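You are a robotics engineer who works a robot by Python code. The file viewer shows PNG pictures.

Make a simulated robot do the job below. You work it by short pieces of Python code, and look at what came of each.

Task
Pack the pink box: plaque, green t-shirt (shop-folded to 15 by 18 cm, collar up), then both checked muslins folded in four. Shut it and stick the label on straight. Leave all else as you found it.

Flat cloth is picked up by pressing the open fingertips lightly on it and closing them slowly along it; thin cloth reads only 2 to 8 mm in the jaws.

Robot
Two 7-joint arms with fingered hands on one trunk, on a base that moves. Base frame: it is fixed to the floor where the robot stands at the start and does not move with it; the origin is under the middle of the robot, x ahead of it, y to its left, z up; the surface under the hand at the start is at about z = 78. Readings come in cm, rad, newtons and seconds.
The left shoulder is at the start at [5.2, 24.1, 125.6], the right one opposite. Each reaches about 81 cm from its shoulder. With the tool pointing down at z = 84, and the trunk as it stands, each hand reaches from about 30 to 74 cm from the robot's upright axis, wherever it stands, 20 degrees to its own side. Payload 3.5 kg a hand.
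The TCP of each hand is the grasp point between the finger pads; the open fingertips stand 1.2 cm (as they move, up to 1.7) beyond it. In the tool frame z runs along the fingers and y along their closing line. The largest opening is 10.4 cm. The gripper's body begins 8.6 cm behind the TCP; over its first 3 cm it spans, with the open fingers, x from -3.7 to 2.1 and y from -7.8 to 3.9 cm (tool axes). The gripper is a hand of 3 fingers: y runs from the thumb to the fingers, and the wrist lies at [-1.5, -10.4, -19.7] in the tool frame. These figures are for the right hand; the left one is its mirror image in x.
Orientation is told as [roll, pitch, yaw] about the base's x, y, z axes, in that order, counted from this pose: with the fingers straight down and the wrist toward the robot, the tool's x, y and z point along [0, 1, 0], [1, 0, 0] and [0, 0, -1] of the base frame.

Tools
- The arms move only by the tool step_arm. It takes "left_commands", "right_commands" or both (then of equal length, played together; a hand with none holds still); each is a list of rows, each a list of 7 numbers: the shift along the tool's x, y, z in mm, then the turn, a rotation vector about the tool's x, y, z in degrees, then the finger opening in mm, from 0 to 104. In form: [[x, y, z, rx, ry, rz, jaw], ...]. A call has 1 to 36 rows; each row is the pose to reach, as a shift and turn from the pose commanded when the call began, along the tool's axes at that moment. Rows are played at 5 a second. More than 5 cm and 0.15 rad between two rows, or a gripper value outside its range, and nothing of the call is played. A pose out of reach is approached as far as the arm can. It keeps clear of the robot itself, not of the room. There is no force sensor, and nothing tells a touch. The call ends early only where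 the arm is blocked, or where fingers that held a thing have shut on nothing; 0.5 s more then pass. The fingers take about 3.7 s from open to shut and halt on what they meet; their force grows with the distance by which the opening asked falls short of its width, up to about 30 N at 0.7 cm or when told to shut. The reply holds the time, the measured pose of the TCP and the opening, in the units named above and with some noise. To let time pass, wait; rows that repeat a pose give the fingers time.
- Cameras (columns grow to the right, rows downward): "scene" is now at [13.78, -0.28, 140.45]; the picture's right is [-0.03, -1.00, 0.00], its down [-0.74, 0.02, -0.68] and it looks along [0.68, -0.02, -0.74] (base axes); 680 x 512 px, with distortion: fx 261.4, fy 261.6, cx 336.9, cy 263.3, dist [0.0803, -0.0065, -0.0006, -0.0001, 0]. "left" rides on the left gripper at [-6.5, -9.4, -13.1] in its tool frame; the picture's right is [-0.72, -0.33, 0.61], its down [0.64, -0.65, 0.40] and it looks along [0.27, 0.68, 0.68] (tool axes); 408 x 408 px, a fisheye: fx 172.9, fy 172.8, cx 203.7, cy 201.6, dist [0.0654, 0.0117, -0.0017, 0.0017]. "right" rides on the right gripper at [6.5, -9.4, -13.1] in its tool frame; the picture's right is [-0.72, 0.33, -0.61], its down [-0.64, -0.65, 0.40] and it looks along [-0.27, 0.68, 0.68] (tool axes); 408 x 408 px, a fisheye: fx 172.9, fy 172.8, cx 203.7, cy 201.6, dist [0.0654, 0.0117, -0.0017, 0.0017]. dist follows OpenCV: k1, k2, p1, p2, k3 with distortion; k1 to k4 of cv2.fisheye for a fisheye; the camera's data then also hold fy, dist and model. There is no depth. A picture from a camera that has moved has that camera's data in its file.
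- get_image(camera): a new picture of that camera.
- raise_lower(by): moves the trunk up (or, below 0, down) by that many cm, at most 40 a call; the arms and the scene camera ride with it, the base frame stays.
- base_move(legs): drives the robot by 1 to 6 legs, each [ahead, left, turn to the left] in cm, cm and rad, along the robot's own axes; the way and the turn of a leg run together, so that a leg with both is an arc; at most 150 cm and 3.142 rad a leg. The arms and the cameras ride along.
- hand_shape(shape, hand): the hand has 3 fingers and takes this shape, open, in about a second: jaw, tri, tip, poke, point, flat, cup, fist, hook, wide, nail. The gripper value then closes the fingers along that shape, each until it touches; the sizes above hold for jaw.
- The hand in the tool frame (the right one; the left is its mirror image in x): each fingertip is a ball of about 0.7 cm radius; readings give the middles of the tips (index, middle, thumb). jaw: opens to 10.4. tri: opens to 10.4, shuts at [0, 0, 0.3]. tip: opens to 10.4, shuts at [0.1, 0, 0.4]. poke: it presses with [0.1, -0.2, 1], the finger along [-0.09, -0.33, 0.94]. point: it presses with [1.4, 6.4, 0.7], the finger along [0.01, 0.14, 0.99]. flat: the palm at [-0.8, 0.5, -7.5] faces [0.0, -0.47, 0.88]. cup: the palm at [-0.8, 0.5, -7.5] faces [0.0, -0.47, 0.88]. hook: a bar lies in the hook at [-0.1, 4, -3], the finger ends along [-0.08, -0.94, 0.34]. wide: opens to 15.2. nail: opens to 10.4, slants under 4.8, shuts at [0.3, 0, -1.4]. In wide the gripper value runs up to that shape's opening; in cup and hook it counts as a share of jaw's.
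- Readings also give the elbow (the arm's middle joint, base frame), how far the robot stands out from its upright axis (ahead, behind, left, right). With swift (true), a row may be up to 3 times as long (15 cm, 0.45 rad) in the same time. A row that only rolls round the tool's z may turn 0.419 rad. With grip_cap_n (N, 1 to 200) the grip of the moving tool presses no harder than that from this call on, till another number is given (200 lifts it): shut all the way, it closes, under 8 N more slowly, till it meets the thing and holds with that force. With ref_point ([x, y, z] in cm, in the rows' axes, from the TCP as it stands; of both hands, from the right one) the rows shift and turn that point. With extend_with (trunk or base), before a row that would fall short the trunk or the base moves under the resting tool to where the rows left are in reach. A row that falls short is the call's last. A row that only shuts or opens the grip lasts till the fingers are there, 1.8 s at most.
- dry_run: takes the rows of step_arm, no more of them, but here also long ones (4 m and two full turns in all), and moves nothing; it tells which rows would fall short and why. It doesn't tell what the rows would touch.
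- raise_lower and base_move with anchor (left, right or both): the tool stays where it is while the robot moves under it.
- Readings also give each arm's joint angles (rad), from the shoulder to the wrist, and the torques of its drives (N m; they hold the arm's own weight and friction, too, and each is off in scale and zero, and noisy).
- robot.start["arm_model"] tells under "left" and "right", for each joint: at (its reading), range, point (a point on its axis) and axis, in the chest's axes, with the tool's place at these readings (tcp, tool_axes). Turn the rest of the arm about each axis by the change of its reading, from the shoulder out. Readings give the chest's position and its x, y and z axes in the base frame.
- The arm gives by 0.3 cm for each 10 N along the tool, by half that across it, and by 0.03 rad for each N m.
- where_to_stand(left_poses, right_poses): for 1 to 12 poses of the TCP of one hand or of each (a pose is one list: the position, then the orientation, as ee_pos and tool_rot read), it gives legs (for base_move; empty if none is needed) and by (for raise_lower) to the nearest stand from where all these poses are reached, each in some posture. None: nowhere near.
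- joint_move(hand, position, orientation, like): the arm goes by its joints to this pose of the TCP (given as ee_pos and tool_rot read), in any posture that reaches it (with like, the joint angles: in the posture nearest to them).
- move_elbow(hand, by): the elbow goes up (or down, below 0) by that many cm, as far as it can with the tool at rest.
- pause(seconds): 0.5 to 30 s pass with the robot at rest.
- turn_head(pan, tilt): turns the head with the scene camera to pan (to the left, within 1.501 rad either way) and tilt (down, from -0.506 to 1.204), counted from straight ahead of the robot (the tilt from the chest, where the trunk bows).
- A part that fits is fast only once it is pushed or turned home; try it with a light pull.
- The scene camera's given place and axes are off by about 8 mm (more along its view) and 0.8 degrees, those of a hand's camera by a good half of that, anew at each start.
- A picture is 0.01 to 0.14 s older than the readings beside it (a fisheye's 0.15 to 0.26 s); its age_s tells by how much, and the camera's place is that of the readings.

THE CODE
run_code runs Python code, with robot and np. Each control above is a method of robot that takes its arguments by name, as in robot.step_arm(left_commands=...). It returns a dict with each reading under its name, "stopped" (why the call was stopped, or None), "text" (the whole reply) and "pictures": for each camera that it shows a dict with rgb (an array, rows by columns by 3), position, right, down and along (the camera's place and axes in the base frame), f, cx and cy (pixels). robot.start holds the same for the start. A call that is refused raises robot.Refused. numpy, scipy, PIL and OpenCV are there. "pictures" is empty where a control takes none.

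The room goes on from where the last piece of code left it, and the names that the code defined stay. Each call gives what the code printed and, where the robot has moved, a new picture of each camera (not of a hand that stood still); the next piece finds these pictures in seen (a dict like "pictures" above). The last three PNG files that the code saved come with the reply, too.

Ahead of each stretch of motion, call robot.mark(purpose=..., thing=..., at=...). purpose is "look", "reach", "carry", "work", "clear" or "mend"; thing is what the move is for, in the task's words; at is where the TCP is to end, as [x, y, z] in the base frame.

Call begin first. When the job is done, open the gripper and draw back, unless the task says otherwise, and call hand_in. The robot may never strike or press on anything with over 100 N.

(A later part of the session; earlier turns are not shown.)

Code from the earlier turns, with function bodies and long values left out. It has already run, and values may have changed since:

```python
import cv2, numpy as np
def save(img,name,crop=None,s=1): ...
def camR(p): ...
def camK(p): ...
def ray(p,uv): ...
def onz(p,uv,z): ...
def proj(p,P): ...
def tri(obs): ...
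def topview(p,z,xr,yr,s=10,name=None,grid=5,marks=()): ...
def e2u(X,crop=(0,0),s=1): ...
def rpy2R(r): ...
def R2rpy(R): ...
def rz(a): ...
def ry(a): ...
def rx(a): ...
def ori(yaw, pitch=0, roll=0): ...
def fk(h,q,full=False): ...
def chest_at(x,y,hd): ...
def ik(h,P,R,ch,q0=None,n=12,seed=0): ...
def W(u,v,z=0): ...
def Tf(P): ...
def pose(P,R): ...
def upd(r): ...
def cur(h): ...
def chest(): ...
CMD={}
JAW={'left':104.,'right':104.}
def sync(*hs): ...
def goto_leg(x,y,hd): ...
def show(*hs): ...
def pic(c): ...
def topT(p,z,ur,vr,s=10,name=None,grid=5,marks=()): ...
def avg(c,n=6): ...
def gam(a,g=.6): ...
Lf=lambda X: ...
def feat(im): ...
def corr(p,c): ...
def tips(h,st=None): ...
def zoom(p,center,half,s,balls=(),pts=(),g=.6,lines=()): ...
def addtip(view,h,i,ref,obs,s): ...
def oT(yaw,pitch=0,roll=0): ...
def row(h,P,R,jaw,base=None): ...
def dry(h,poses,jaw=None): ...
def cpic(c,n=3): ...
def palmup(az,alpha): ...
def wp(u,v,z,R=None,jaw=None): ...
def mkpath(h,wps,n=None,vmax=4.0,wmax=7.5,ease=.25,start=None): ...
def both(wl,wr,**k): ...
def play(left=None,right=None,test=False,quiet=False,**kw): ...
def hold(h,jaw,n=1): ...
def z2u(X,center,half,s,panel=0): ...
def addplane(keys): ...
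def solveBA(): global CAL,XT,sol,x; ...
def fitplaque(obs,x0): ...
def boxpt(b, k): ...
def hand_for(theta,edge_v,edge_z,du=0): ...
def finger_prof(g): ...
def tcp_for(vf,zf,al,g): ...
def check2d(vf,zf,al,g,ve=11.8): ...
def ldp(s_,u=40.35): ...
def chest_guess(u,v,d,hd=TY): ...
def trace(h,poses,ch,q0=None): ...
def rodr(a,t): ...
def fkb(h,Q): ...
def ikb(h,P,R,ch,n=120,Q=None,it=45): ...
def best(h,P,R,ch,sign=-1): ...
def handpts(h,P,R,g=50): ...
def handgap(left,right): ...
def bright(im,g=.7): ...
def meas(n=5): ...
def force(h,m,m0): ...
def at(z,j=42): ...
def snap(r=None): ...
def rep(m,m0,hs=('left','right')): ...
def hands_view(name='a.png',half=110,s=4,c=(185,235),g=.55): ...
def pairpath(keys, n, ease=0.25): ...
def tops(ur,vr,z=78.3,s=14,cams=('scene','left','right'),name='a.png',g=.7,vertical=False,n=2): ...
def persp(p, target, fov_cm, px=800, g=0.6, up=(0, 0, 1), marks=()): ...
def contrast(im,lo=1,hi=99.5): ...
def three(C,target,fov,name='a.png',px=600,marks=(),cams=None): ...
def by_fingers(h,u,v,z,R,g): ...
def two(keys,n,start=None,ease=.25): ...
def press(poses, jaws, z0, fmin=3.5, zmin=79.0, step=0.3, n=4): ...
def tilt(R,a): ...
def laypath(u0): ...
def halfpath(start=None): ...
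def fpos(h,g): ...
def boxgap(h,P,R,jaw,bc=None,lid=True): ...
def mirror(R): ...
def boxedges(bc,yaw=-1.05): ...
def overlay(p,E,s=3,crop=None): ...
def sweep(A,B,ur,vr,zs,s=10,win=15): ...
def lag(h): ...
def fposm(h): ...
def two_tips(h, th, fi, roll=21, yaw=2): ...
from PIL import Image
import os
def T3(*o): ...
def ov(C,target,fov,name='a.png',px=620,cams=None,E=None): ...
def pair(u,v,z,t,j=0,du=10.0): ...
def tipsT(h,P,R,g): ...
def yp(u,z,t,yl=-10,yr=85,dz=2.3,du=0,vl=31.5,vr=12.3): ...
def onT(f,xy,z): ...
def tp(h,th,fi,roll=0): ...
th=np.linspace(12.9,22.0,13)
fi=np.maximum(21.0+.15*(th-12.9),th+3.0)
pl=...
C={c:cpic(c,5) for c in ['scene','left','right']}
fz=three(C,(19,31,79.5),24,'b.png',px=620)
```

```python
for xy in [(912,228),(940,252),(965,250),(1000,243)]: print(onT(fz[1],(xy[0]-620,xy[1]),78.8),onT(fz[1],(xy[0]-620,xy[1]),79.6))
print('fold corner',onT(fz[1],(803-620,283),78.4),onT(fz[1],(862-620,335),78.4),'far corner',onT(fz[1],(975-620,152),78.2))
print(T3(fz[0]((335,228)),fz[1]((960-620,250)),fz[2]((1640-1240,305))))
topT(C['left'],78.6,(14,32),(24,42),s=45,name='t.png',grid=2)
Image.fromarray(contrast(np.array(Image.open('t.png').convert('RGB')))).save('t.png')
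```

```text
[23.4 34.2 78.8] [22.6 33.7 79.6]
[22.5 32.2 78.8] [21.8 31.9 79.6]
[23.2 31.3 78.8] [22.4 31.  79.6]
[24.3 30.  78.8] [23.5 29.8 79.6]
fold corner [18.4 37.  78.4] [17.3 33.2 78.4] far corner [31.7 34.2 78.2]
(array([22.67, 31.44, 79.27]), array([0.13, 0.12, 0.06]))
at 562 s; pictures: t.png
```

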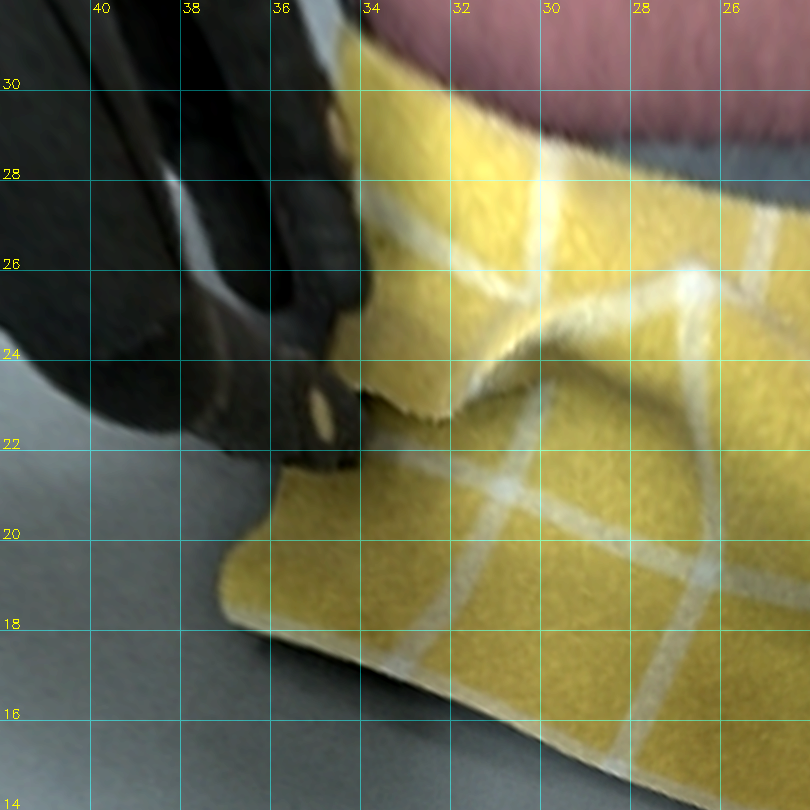

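```python
robot.mark(purpose='mend',thing='yellow checked muslin',at=list(W(15.5,23.5,79.2)))
TL,FL=np.array([19.5,35.3]),np.array([17.45,30.1]); TR,FR=np.array([12.2,11.4]),np.array([13.2,16.9])
def at(h,T,F,z): return tp(h,(*T,z),(*F,z))
wl=[wp(22.8,34.8,83,oT(-8,4,0),22),wp(20,34,84.5,oT(-65,0,0),36),at('left',TL,FL,82.6),at('left',TL,FL,79.9),at('left',TL,FL,78.68)]
wr=[wp(21.5,14,85.5,oT(93,1,0),44),wp(16,14,85,oT(86,1,0),42),at('right',TR,FR,82.6),at('right',TR,FR,79.9),at('right',TR,FR,78.7)]
D=both(wl,wr,wmax=8); print(len(D['left']),handgap(**D).min(),[np.array([boxgap(h,*r) for r in D[h]]).min(0) for h in D]); play(**D,test=True)
print(Tf(wl[-1][0]),wl[-1][2],Tf(wr[-1][0]),wr[-1][2])
```

```text
21 8.2 [array([ 1.5 ,  1.5 , 20.35, 21.56]), array([ 5.38, 14.99,  5.92, 20.3 ])]
21 rows: every row is in reach
[18.47 32.7  79.06] 41.394990831021666 [12.7  14.15 79.04] 41.40169943749473
at 562 s; pictures: scene
```

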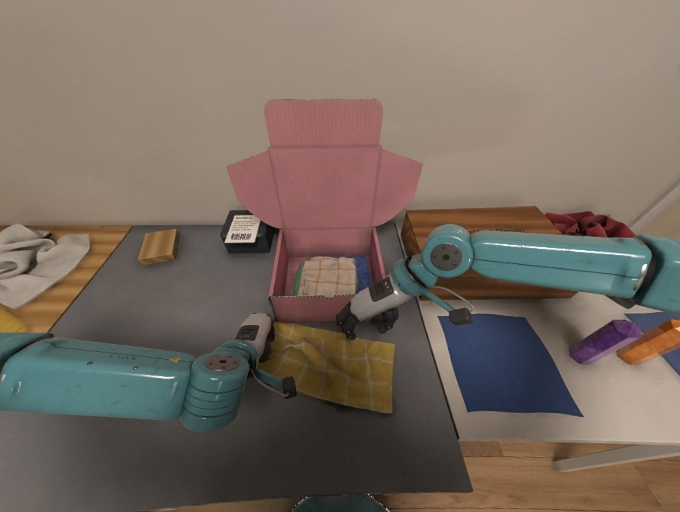

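```python
print([Tf(r[0])[2].round(1) for r in D['left']])
k=max(i for i,r in enumerate(D['left']) if Tf(r[0])[2]>81.3)+1
play(left=D['left'][:k],right=D['right'][:k])
C={c:cpic(c,4) for c in ['scene','left','right']}
mk=[(m[0],m[1],78.3) for m in tipsT('left',*wl[-1])+tipsT('right',*wr[-1])]
fz=three(C,(17,23,79),46,'b.png',px=620,marks=mk)
topT(C['scene'],78.3,(4,32),(2,42),s=28,name='t.png',grid=2,marks=mk)
Image.fromarray(contrast(np.array(Image.open('t.png').convert('RGB')))).save('t.png')
```

```text
[np.float64(79.9), np.float64(80.7), np.float64(82.0), np.float64(83.0), np.float64(83.4), np.float64(83.7), np.float64(84.0), np.float64(84.2), np.float64(84.4), np.float64(84.5), np.float64(84.5), np.float64(84.5), np.float64(84.4), np.float64(84.3), np.float64(84.0), np.float64(83.7), np.float64(83.3), np.float64(82.4), np.float64(80.5), np.float64(79.4), np.float64(79.1)]
t 566.4 stopped None base [19.9, 5.85, -0.105] chest [24.56, 5.54, 119.11]
left T [18.55 32.81 82.41] err [ 0.07  0.12 -0.  ] rpyT [  -0.1   -0.5 -111.5] gap 4.07 q [1.677, 0.733, -2.107, 1.843, 2.115, -0.681, -1.269] elb [ 12.  63. 116.]
right T [12.69 14.12 79.85] err [-0.01 -0.02  0.01] rpyT [-0.1 -1.  80. ] gap 4.25 q [1.199, 0.806, -1.751, 2.18, 0.878, -0.689, 0.115] elb [  7. -23. 107.]
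at 566 s; pictures: scene, right, left, b.png, t.png
```

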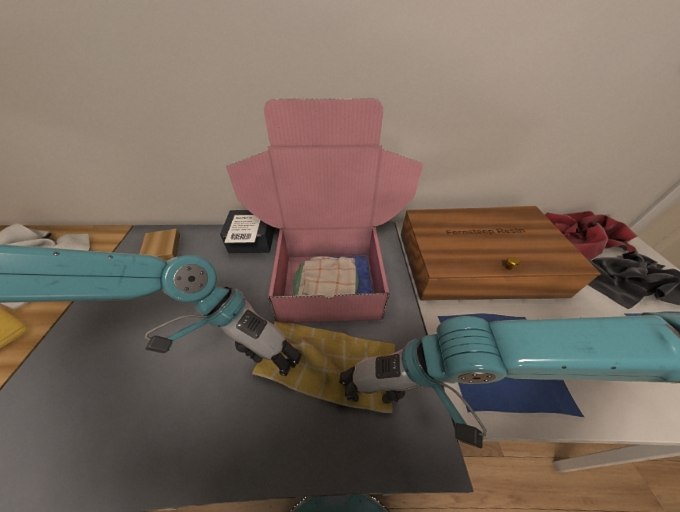

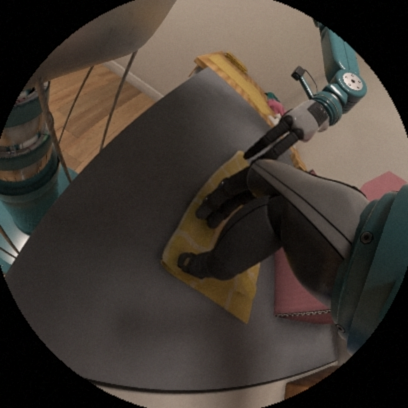

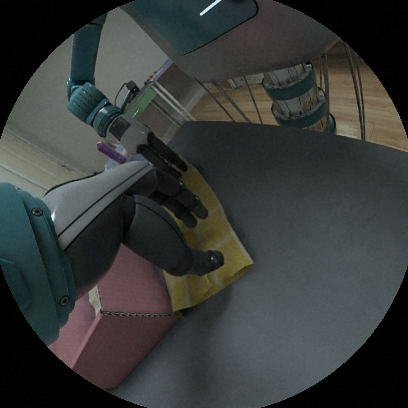

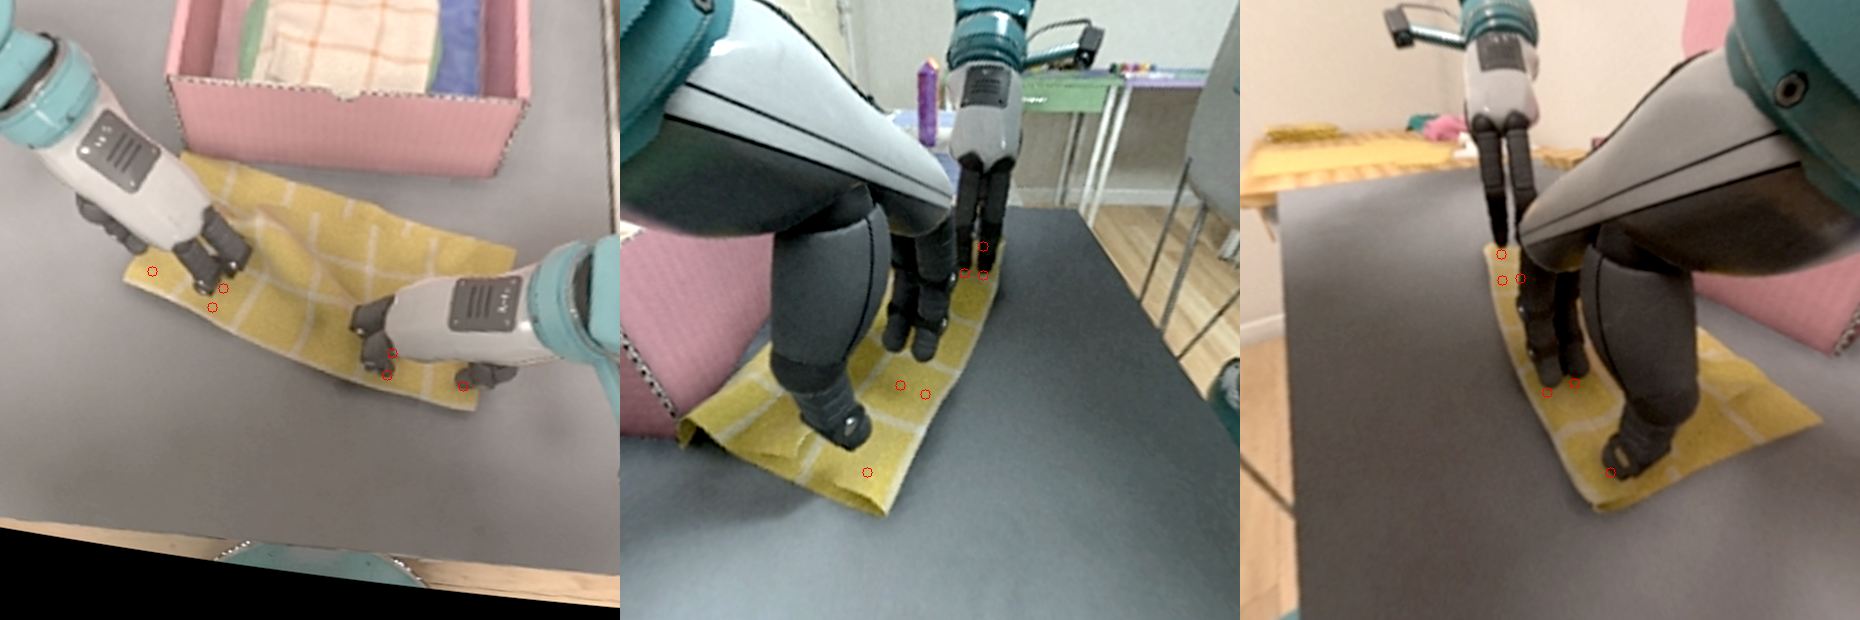

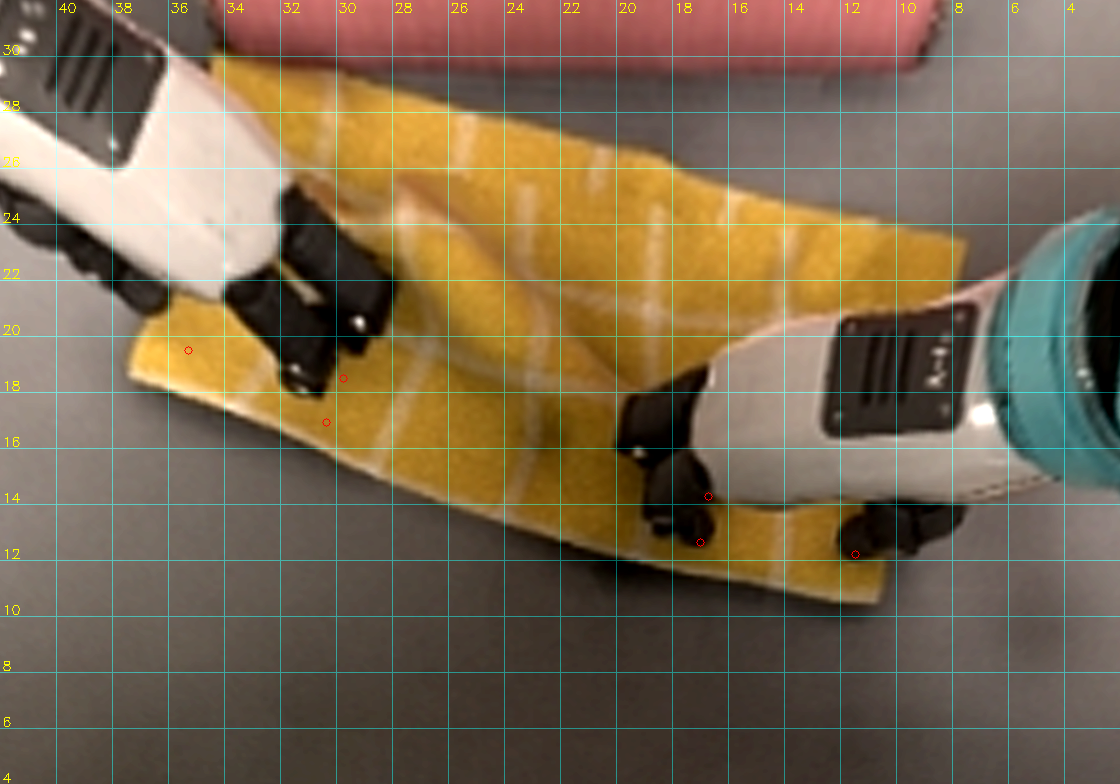

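```python
fz=three(C,(24.5,34,79),16,'b.png',px=900,cams=['left'])
```

```text
at 566 s; pictures: b.png
```

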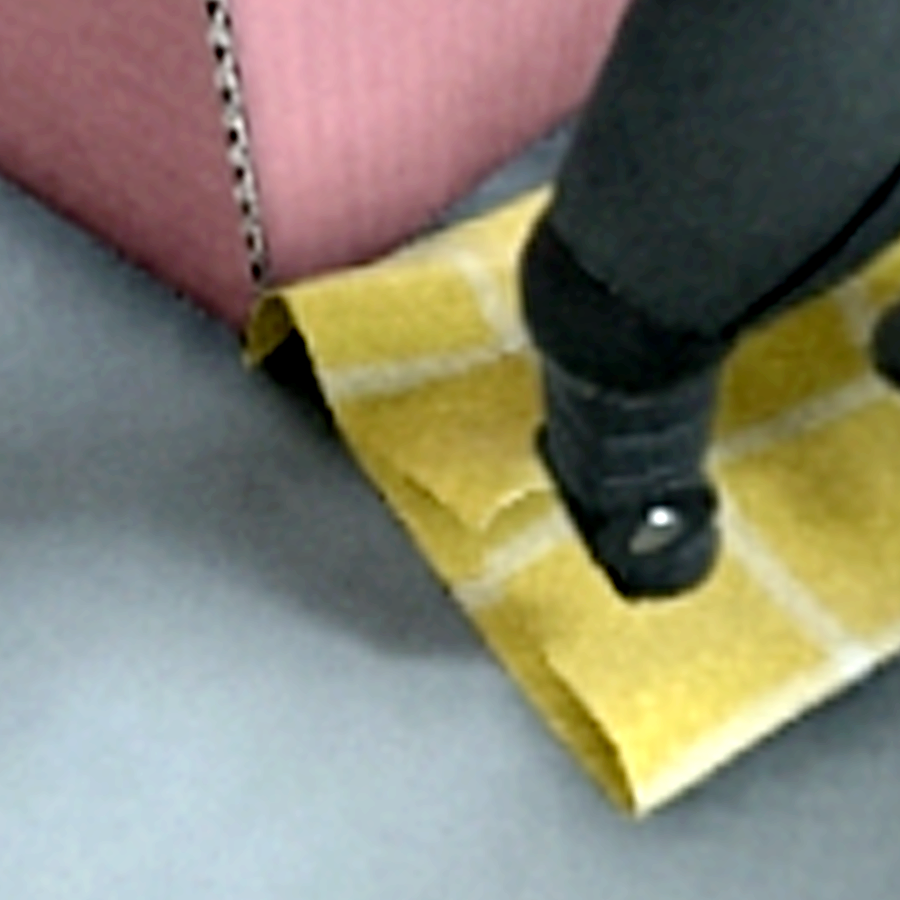

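```python
play(left=D['left'][k:],right=D['right'][k:],quiet=True); print(lag('left'),lag('right'))
def closeF(h,n=9):
    P,R=CMD[h]; g0=JAW[h]; return [(P+R[:,1]*(g0-g)/20,R,float(g)) for g in np.linspace(g0,0,n+1)[1:]]+[(P+R[:,1]*g0/20,R,0)]*2
play(left=closeF('left',8),right=closeF('right',8))
C={c:cpic(c,3) for c in ['scene','left','right']}
fz=three(C,(17,23,79),46,'b.png',px=620)
```

```text
0.1843600791803084 0.2685188576013786
t 570.0 stopped None base [19.9, 5.85, -0.105] chest [24.52, 5.53, 119.14]
left T [17.84 30.86 79.19] err [0.12 0.09 0.12] rpyT [   0.    -0.4 -111.4] gap 0.72 q [1.606, 0.651, -2.129, 1.794, 2.079, -0.599, -1.25] elb [ 13.  61. 115.]
right T [13.07 16.17 79.21] err [ 0.   -0.02  0.13] rpyT [-0.1 -1.  79.9] gap 0.96 q [1.194, 0.726, -1.758, 2.129, 0.845, -0.696, 0.164] elb [  9. -21. 106.]
at 570 s; pictures: scene, right, left, b.png
```

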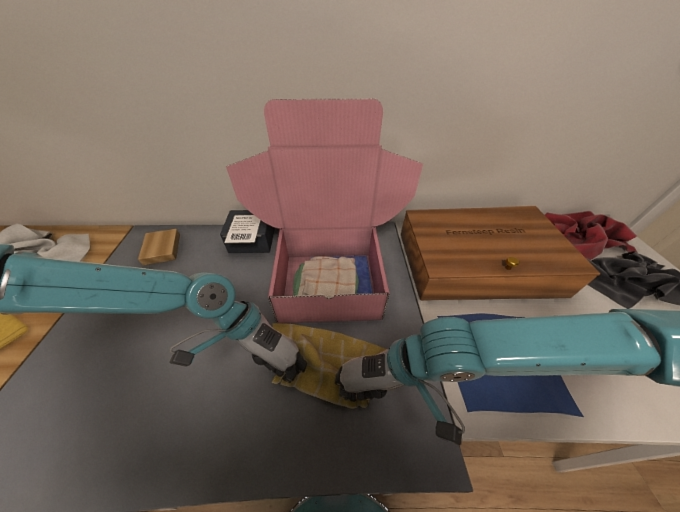

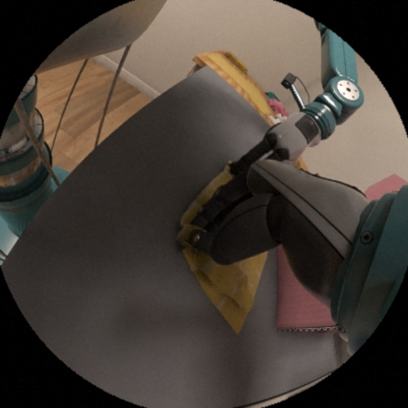

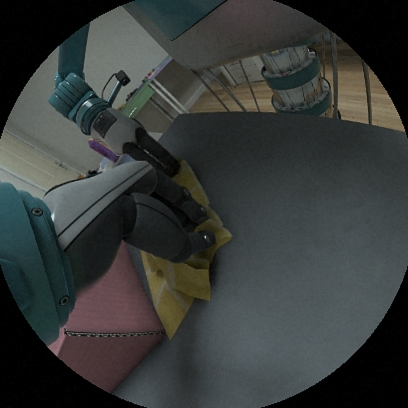

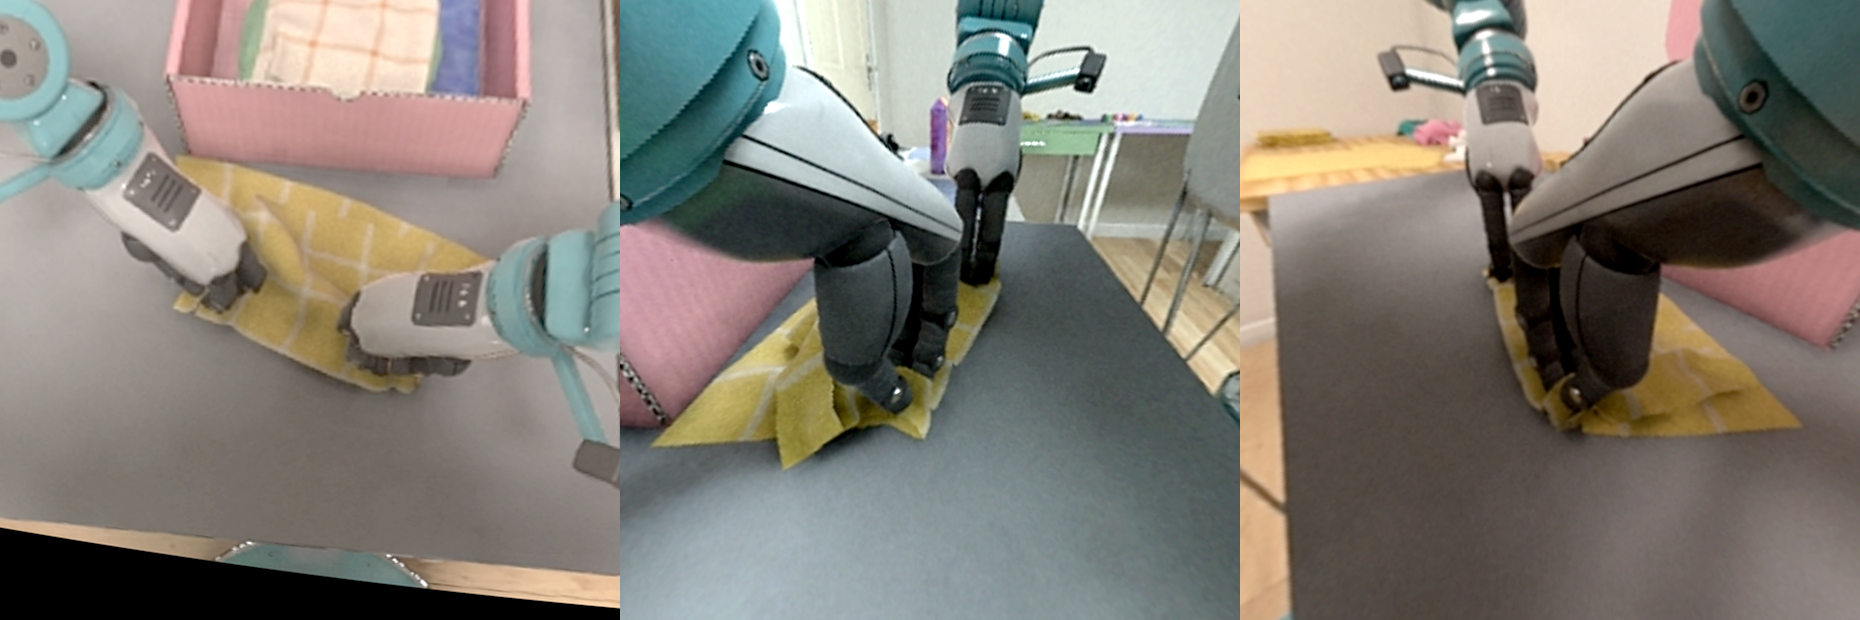

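```python
play(left=hold('left',0),right=hold('right',0))
d=np.linalg.norm(CMD['left'][0]-CMD['right'][0]); print(d)
wl=[wp(18,30.7,83,oT(-110,0,0),0),wp(21.5,30.2,89.5,oT(-98,0,0),0),wp(24.5,29.6,93.3,oT(-90,0,0),0)]
wr=[wp(13.8,16.0,83,oT(80,0,0),0),wp(19.5,15.1,89.5,oT(86,0,0),0),wp(24.5,14.4,93.3,oT(90,0,0),0)]
D=both(wl,wr,vmax=2.4); print([round(float(np.linalg.norm(a[0]-b[0])),1) for a,b in zip(D['left'],D['right'])],handgap(**D).min())
play(**D)
C={c:cpic(c,3) for c in ['scene','left','right']}
fz=three(C,(24,22,86),50,'b.png',px=620)
```

```text
t 570.5 stopped None base [19.9, 5.85, -0.105] chest [24.52, 5.53, 119.13]
left T [17.84 30.84 79.22] err [0.12 0.07 0.15] rpyT [   0.    -0.5 -111.4] gap 0.6 q [1.606, 0.651, -2.129, 1.796, 2.079, -0.599, -1.25] elb [ 13.  61. 115.]
right T [13.06 16.17 79.2 ] err [-0.01 -0.02  0.12] rpyT [-0.1 -1.  79.9] gap 0.96 q [1.194, 0.726, -1.758, 2.129, 0.845, -0.696, 0.164] elb [  9. -21. 106.]
15.31130047362304
[15.3, 15.3, 15.3, 15.3, 15.2, 15.2, 15.2, 15.2, 15.2, 15.2, 15.2] 3.8
t 573.4 stopped None base [19.9, 5.85, -0.105] chest [24.57, 5.53, 119.09]
left T [24.55 29.73 93.3 ] err [0.05 0.13 0.  ] rpyT [ -0.1   0.1 -90. ] gap 0.41 q [1.984, 0.689, -2.122, 1.885, 2.14, -0.613, -0.763] elb [ 13.  62. 124.]
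right T [24.47 14.42 93.35] err [-0.03  0.02  0.05] rpyT [ 0.3 -0.2 90. ] gap 0.93 q [1.573, 0.689, -1.585, 1.854, 1.749, -0.92, -0.522] elb [ 12. -20. 115.]
at 574 s; pictures: scene, right, left, b.png
```

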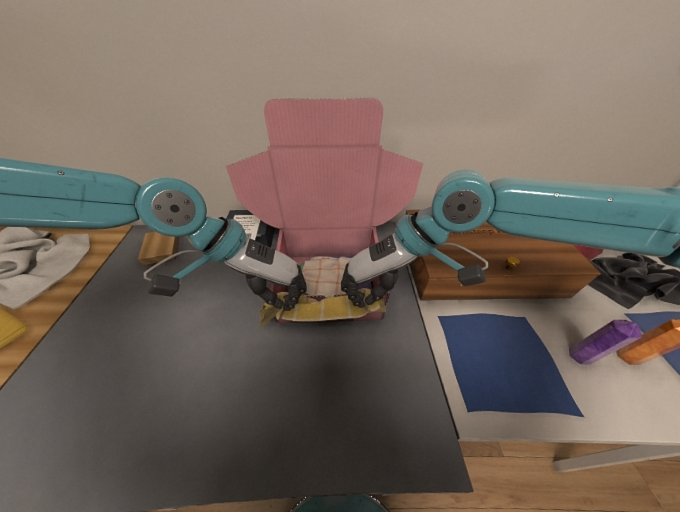

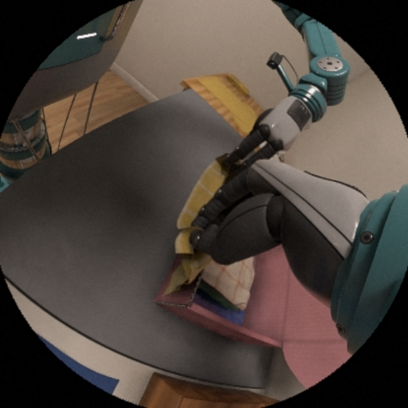

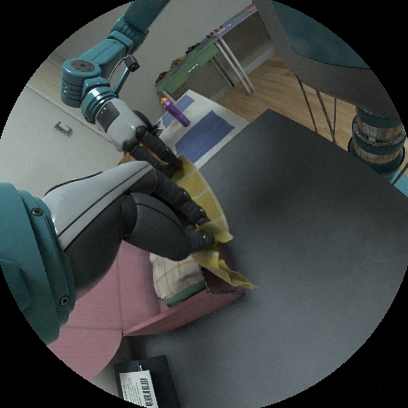

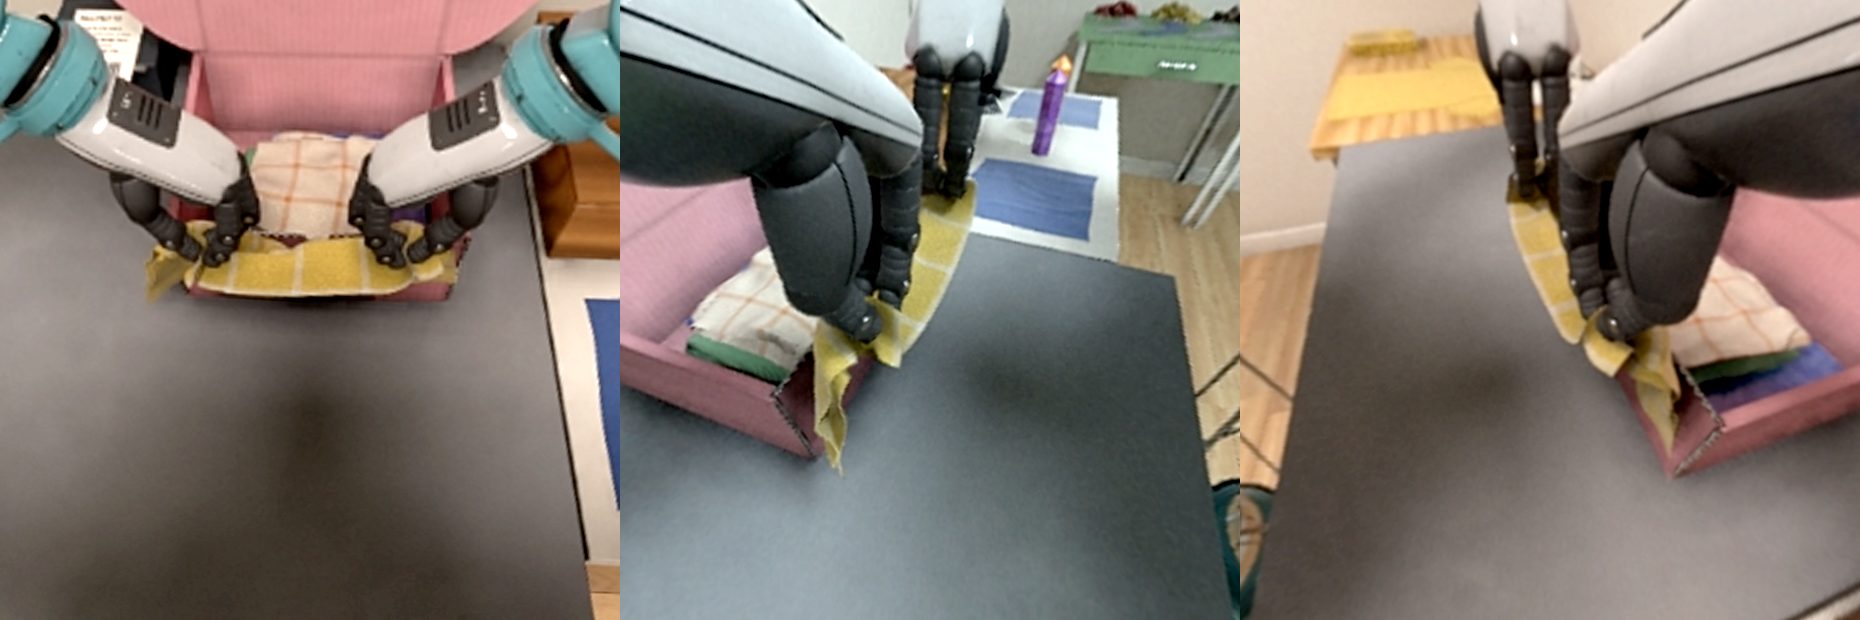

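```python
C={c:cpic(c,6) for c in ['scene','left','right']}
fl=three(C,(26,34,87),20,'a.png',px=460,cams=['scene','left']); fr=three(C,(26,11,87),20,'b.png',px=460,cams=['scene','right'])
Image.fromarray(np.hstack([np.array(Image.open(f)) for f in ['a.png','b.png']])).save('a.png'); os.remove('b.png')
```

```text
at 574 s; pictures: a.png
```

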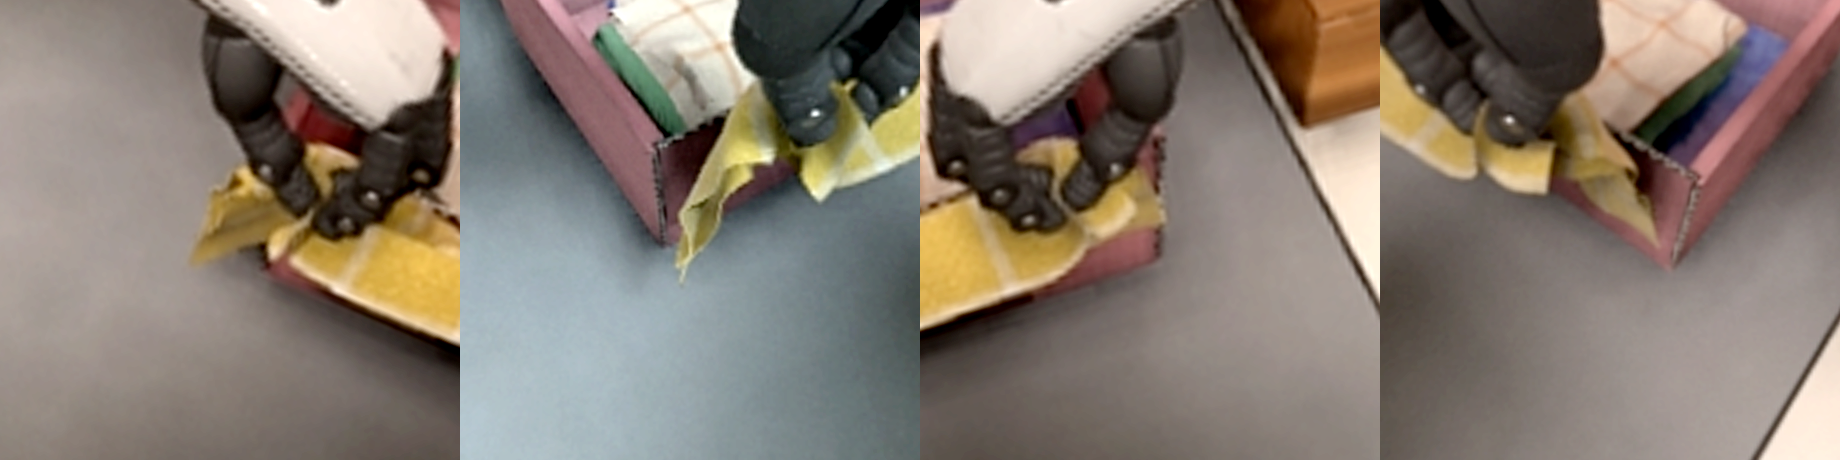

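```python
RL=oT(-90,.5,0); RR=oT(90,1.2,0)
pts=[(23.8,90),(21,86.8),(17,82.6),(14.2,80.3),(13.8,79.25)]
D=both([wp(u,29.6,z,RL,0) for u,z in pts],[wp(u,14.4,z,RR,0) for u,z in pts],vmax=2.0); print(len(D['left'])); play(**D,test=True); play(**D)
print(lag('left'),lag('right'))
C={c:cpic(c,3) for c in ['scene','left','right']}
fz=three(C,(19,22,79),50,'b.png',px=620)
topT(C['scene'],78.3,(4,32),(2,42),s=28,name='t.png',grid=2)
Image.fromarray(contrast(np.array(Image.open('t.png').convert('RGB')))).save('t.png')
```

```text
13
13 rows: every row is in reach
t 576.9 stopped None base [19.9, 5.85, -0.105] chest [24.53, 5.52, 119.12]
left T [13.86 29.66 79.41] err [0.06 0.06 0.16] rpyT [ -0.2  -0.5 -90.1] gap 0.42 q [1.557, 0.761, -2.142, 2.089, 1.21, -0.414, -0.168] elb [ 11.  64. 114.]
right T [13.76 14.37 79.32] err [-0.04 -0.03  0.07] rpyT [ 0.2 -1.  89.9] gap 0.93 q [1.257, 0.757, -1.777, 2.061, 1.183, -0.646, -0.257] elb [  9. -22. 108.]
0.16000000000003922 0.07000000000003581
at 581 s; pictures: scene, right, left, b.png, t.png
```

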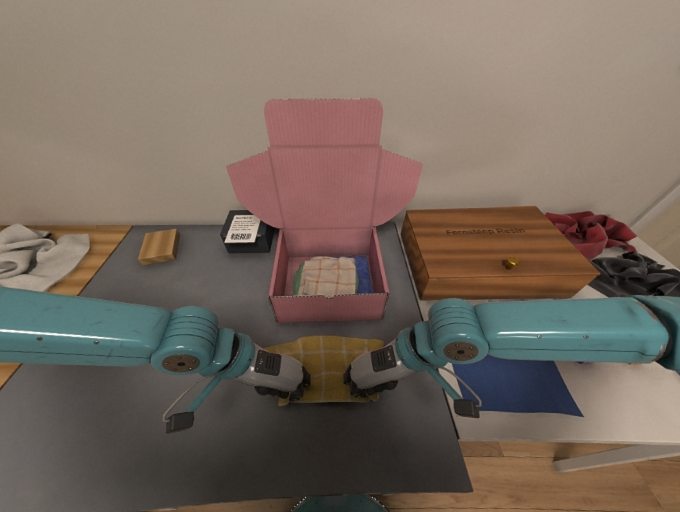

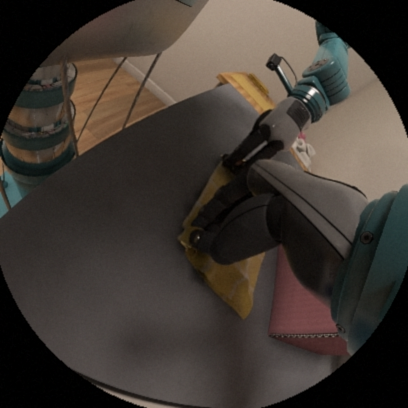

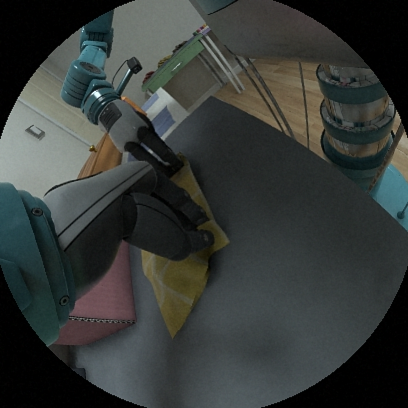

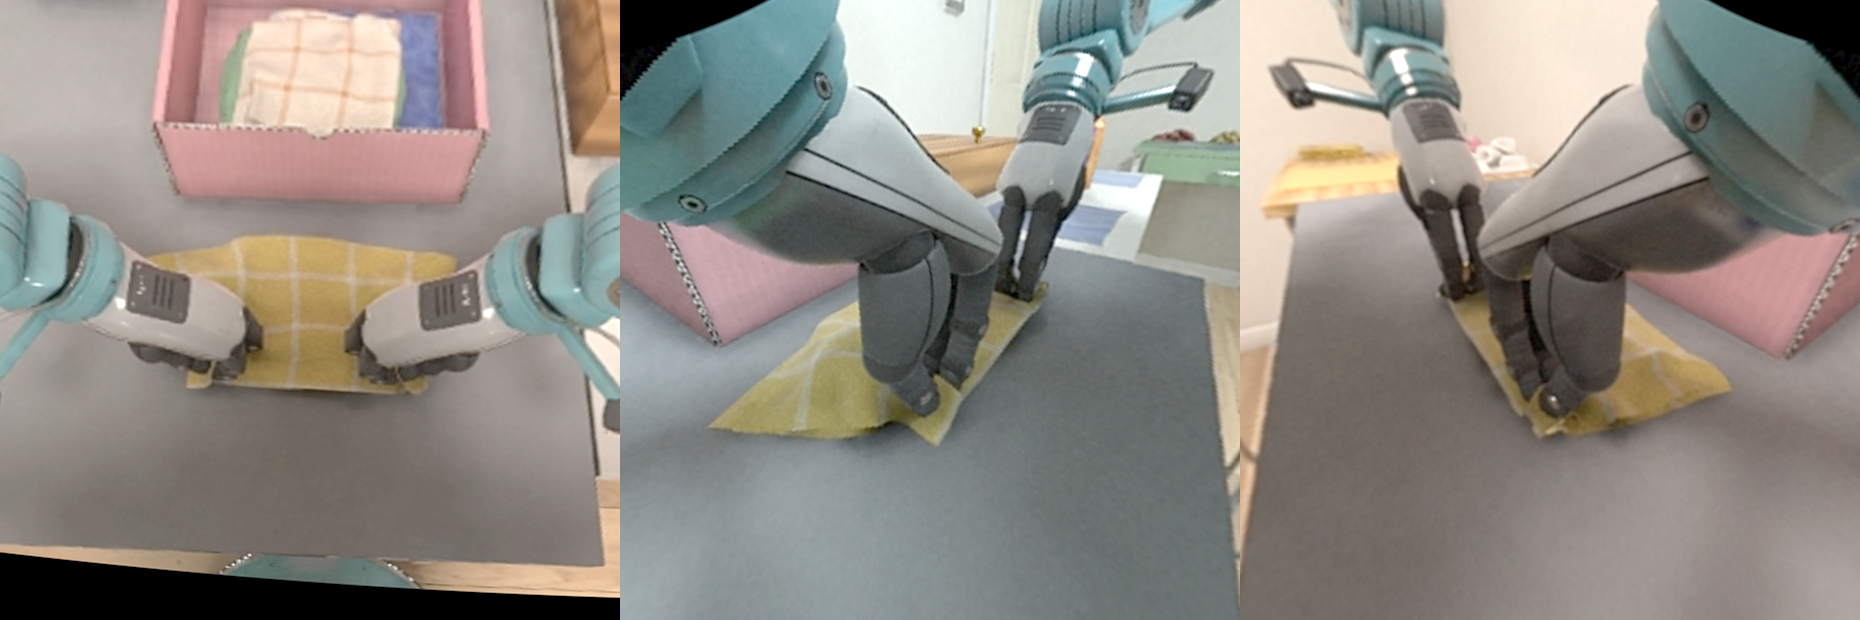

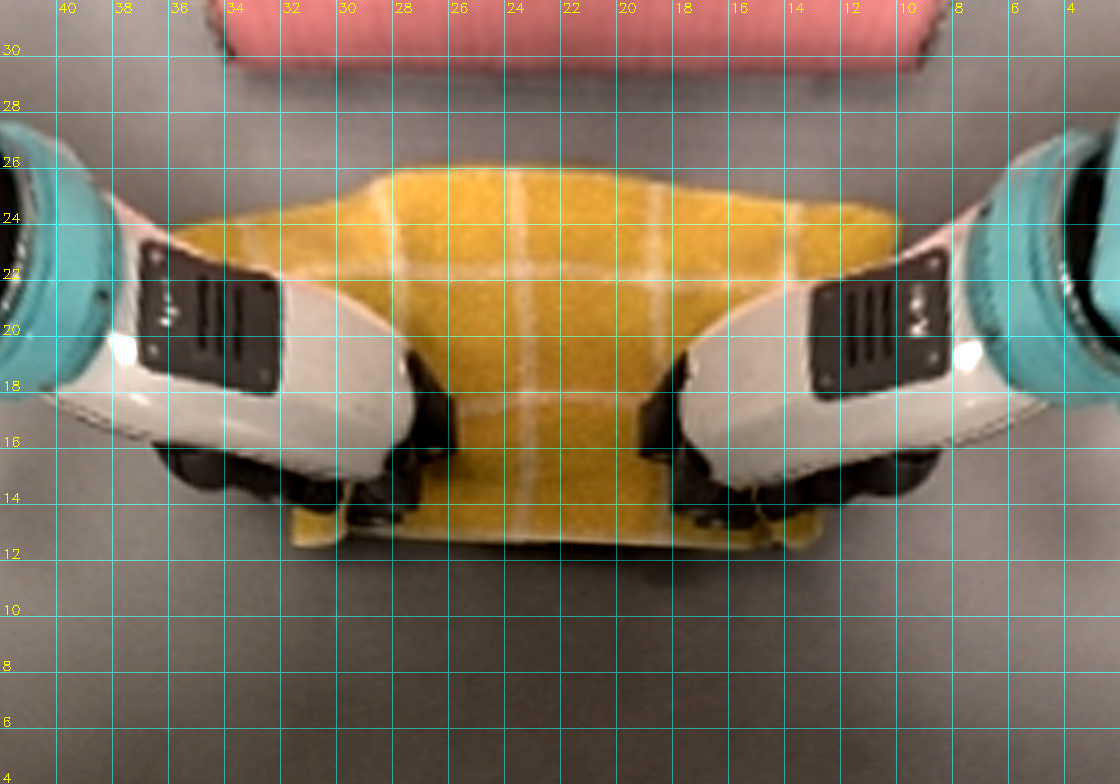

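```python
def openF(h,g0,g1,z,n=8):
    P,R=CMD[h]; P=np.array([P[0],P[1],z]); return [(P-R[:,1]*(g-g0)/20,R,float(g)) for g in np.linspace(g0,g1,n+1)[1:]]
pl=openF('left',4,45,79.15,9); pr=openF('right',9,46,79.12,9)
play(left=pl,right=pr,quiet=True)
robot.mark(purpose='reach',thing='yellow checked muslin',at=list(W(19.3,23.2,79.2)))
a=Tf(CMD['left'][0]); b=Tf(CMD['right'][0])
D=both([wp(a[0],a[1],81,RL,47),wp(a[0]+.3,a[1]-.5,84.5,RL,50)],[wp(b[0],b[1],81,RR,47),wp(b[0]+2.5,b[1]+.5,84.5,RR,50)],n=4); play(**D)
C={c:cpic(c,3) for c in ['scene','left','right']}
fz=three(C,(19,22,79),50,'b.png',px=620)
topT(C['scene'],78.3,(4,32),(2,42),s=28,name='t.png',grid=2)
Image.fromarray(contrast(np.array(Image.open('t.png').convert('RGB')))).save('t.png')
```

```text
t 587.9 stopped None base [19.9, 5.85, -0.105] chest [24.54, 5.53, 119.17]
left T [14.12 31.26 84.5 ] err [0.02 0.11 0.  ] rpyT [ -0.2  -0.4 -90.1] gap 4.79 q [1.712, 0.852, -2.149, 2.199, 1.389, -0.471, -0.267] elb [ 10.  66. 117.]
right T [16.32 13.01 84.52] err [ 0.02 -0.04  0.02] rpyT [ 0.1 -1.1 90. ] gap 4.88 q [1.396, 0.812, -1.742, 2.093, 1.401, -0.705, -0.356] elb [  9. -23. 111.]
at 588 s; pictures: scene, right, left, b.png, t.png
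```

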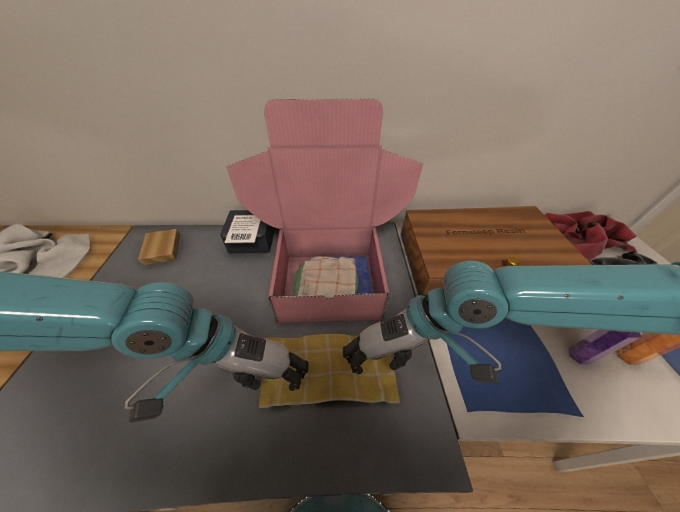

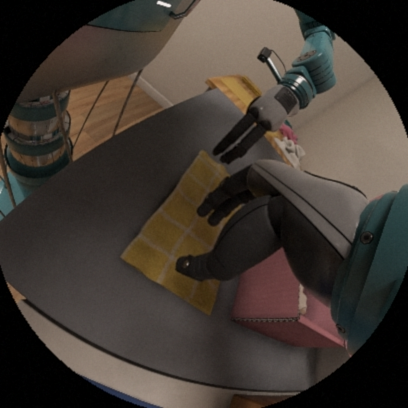

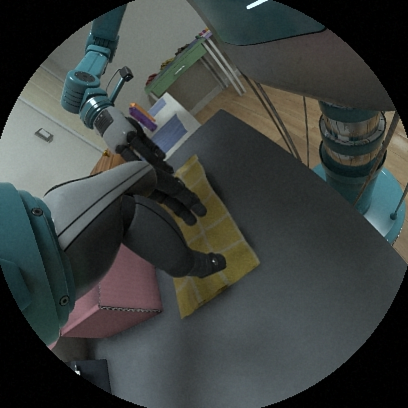

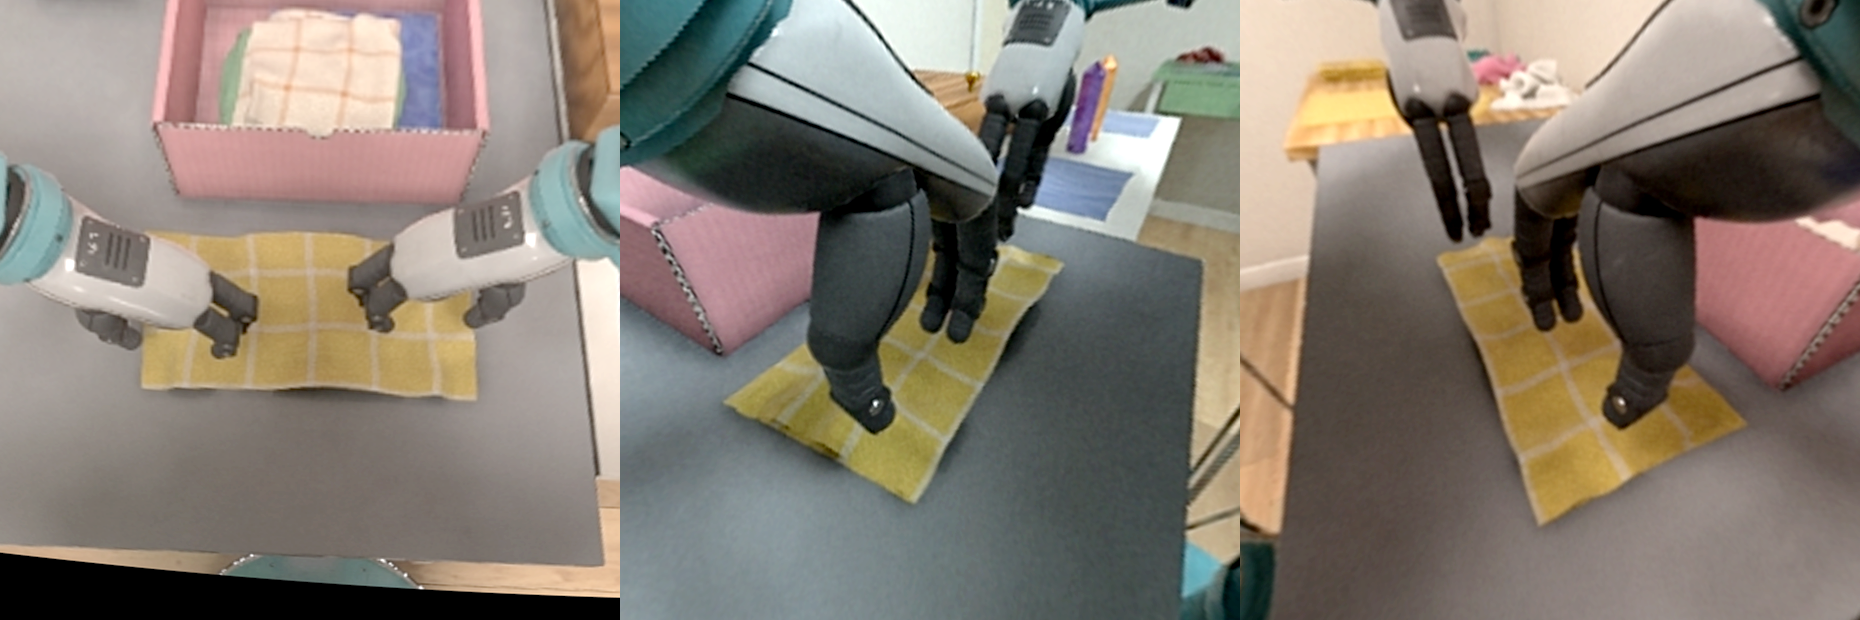

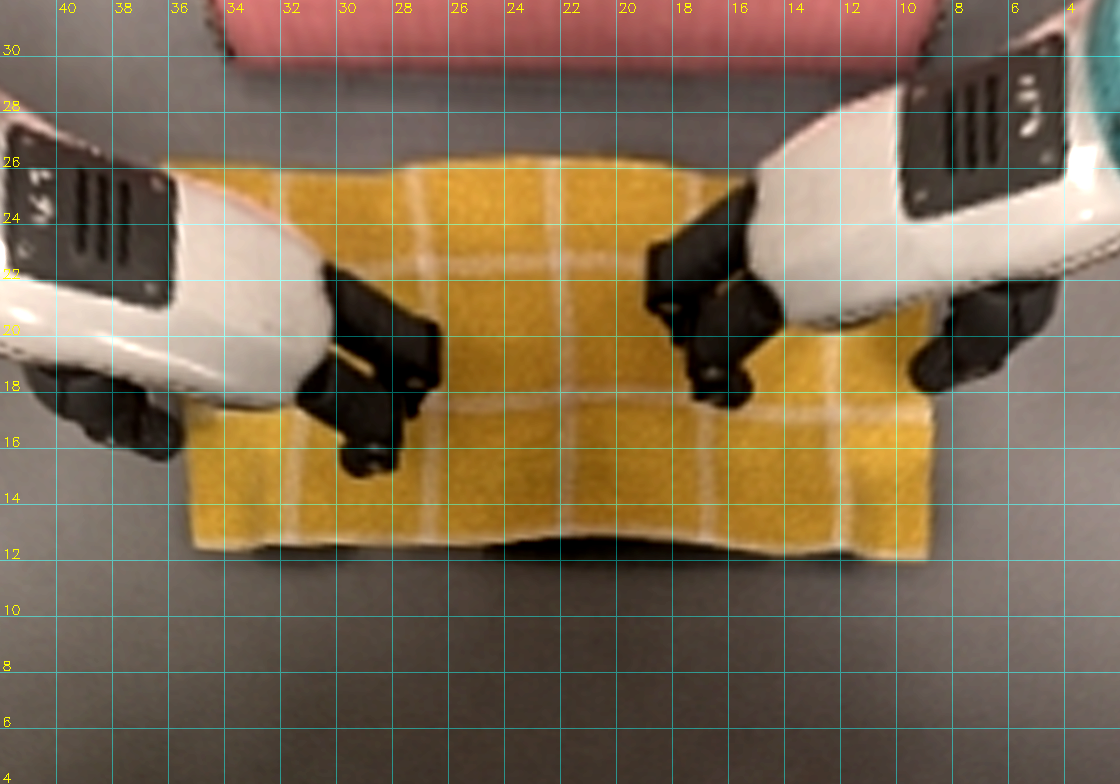

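```python
RL=oT(-88,.5,0); RR=oT(91,1.2,0)
wl=[wp(14.0,27,84.5,RL,50),wp(14.05,22.1,82.5,RL,50),wp(14.05,21.7,80.5,RL,50),wp(14.05,21.7,79.03,RL,50)]
wr=[wp(22.5,15.5,85,RR,50),wp(23.85,21.7,82.7,RR,50),wp(23.85,22.25,80.5,RR,50),wp(23.85,22.25,79.08,RR,50)]
D=both(wl,wr,n=10); print(handgap(**D)); play(**D,test=True); play(**D)
for h in ['left','right']: print(h,lag(h),[Tf(t).round(2) for t in tips(h)])
C={c:cpic(c,3) for c in ['scene','left','right']}
fz=three(C,(19,22,79),42,'b.png',px=620)
```

```text
[6.7 6.  5.1 4.7 4.5 4.3 4.4 4.2 4.1 4.1]
10 rows: every row is in reach
t 590.3 stopped None base [19.9, 5.85, -0.105] chest [24.48, 5.54, 119.14]
left T [14.07 21.77 79.22] err [0.02 0.07 0.19] rpyT [  0.2  -0.6 -88.1] gap 4.85 q [1.457, 0.532, -2.014, 2.011, 0.974, -0.522, 0.182] elb [ 14.  58. 111.]
right T [23.84 22.31 79.32] err [-0.01  0.06  0.24] rpyT [ 0.1 -1.  91. ] gap 4.95 q [1.319, 0.398, -1.705, 1.553, 1.555, -0.691, -0.565] elb [ 14. -12. 107.]
left 0.19000000000004036 [array([13.57, 18.57, 78.88]), array([15.28, 18.5 , 78.83]), array([13.9 , 25.13, 78.93])]
right 0.24000000000003752 [array([23.15, 25.47, 78.97]), array([24.9 , 25.51, 79.02]), array([23.91, 18.88, 78.99])]
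at 590 s; pictures: scene, right, left, b.png
```

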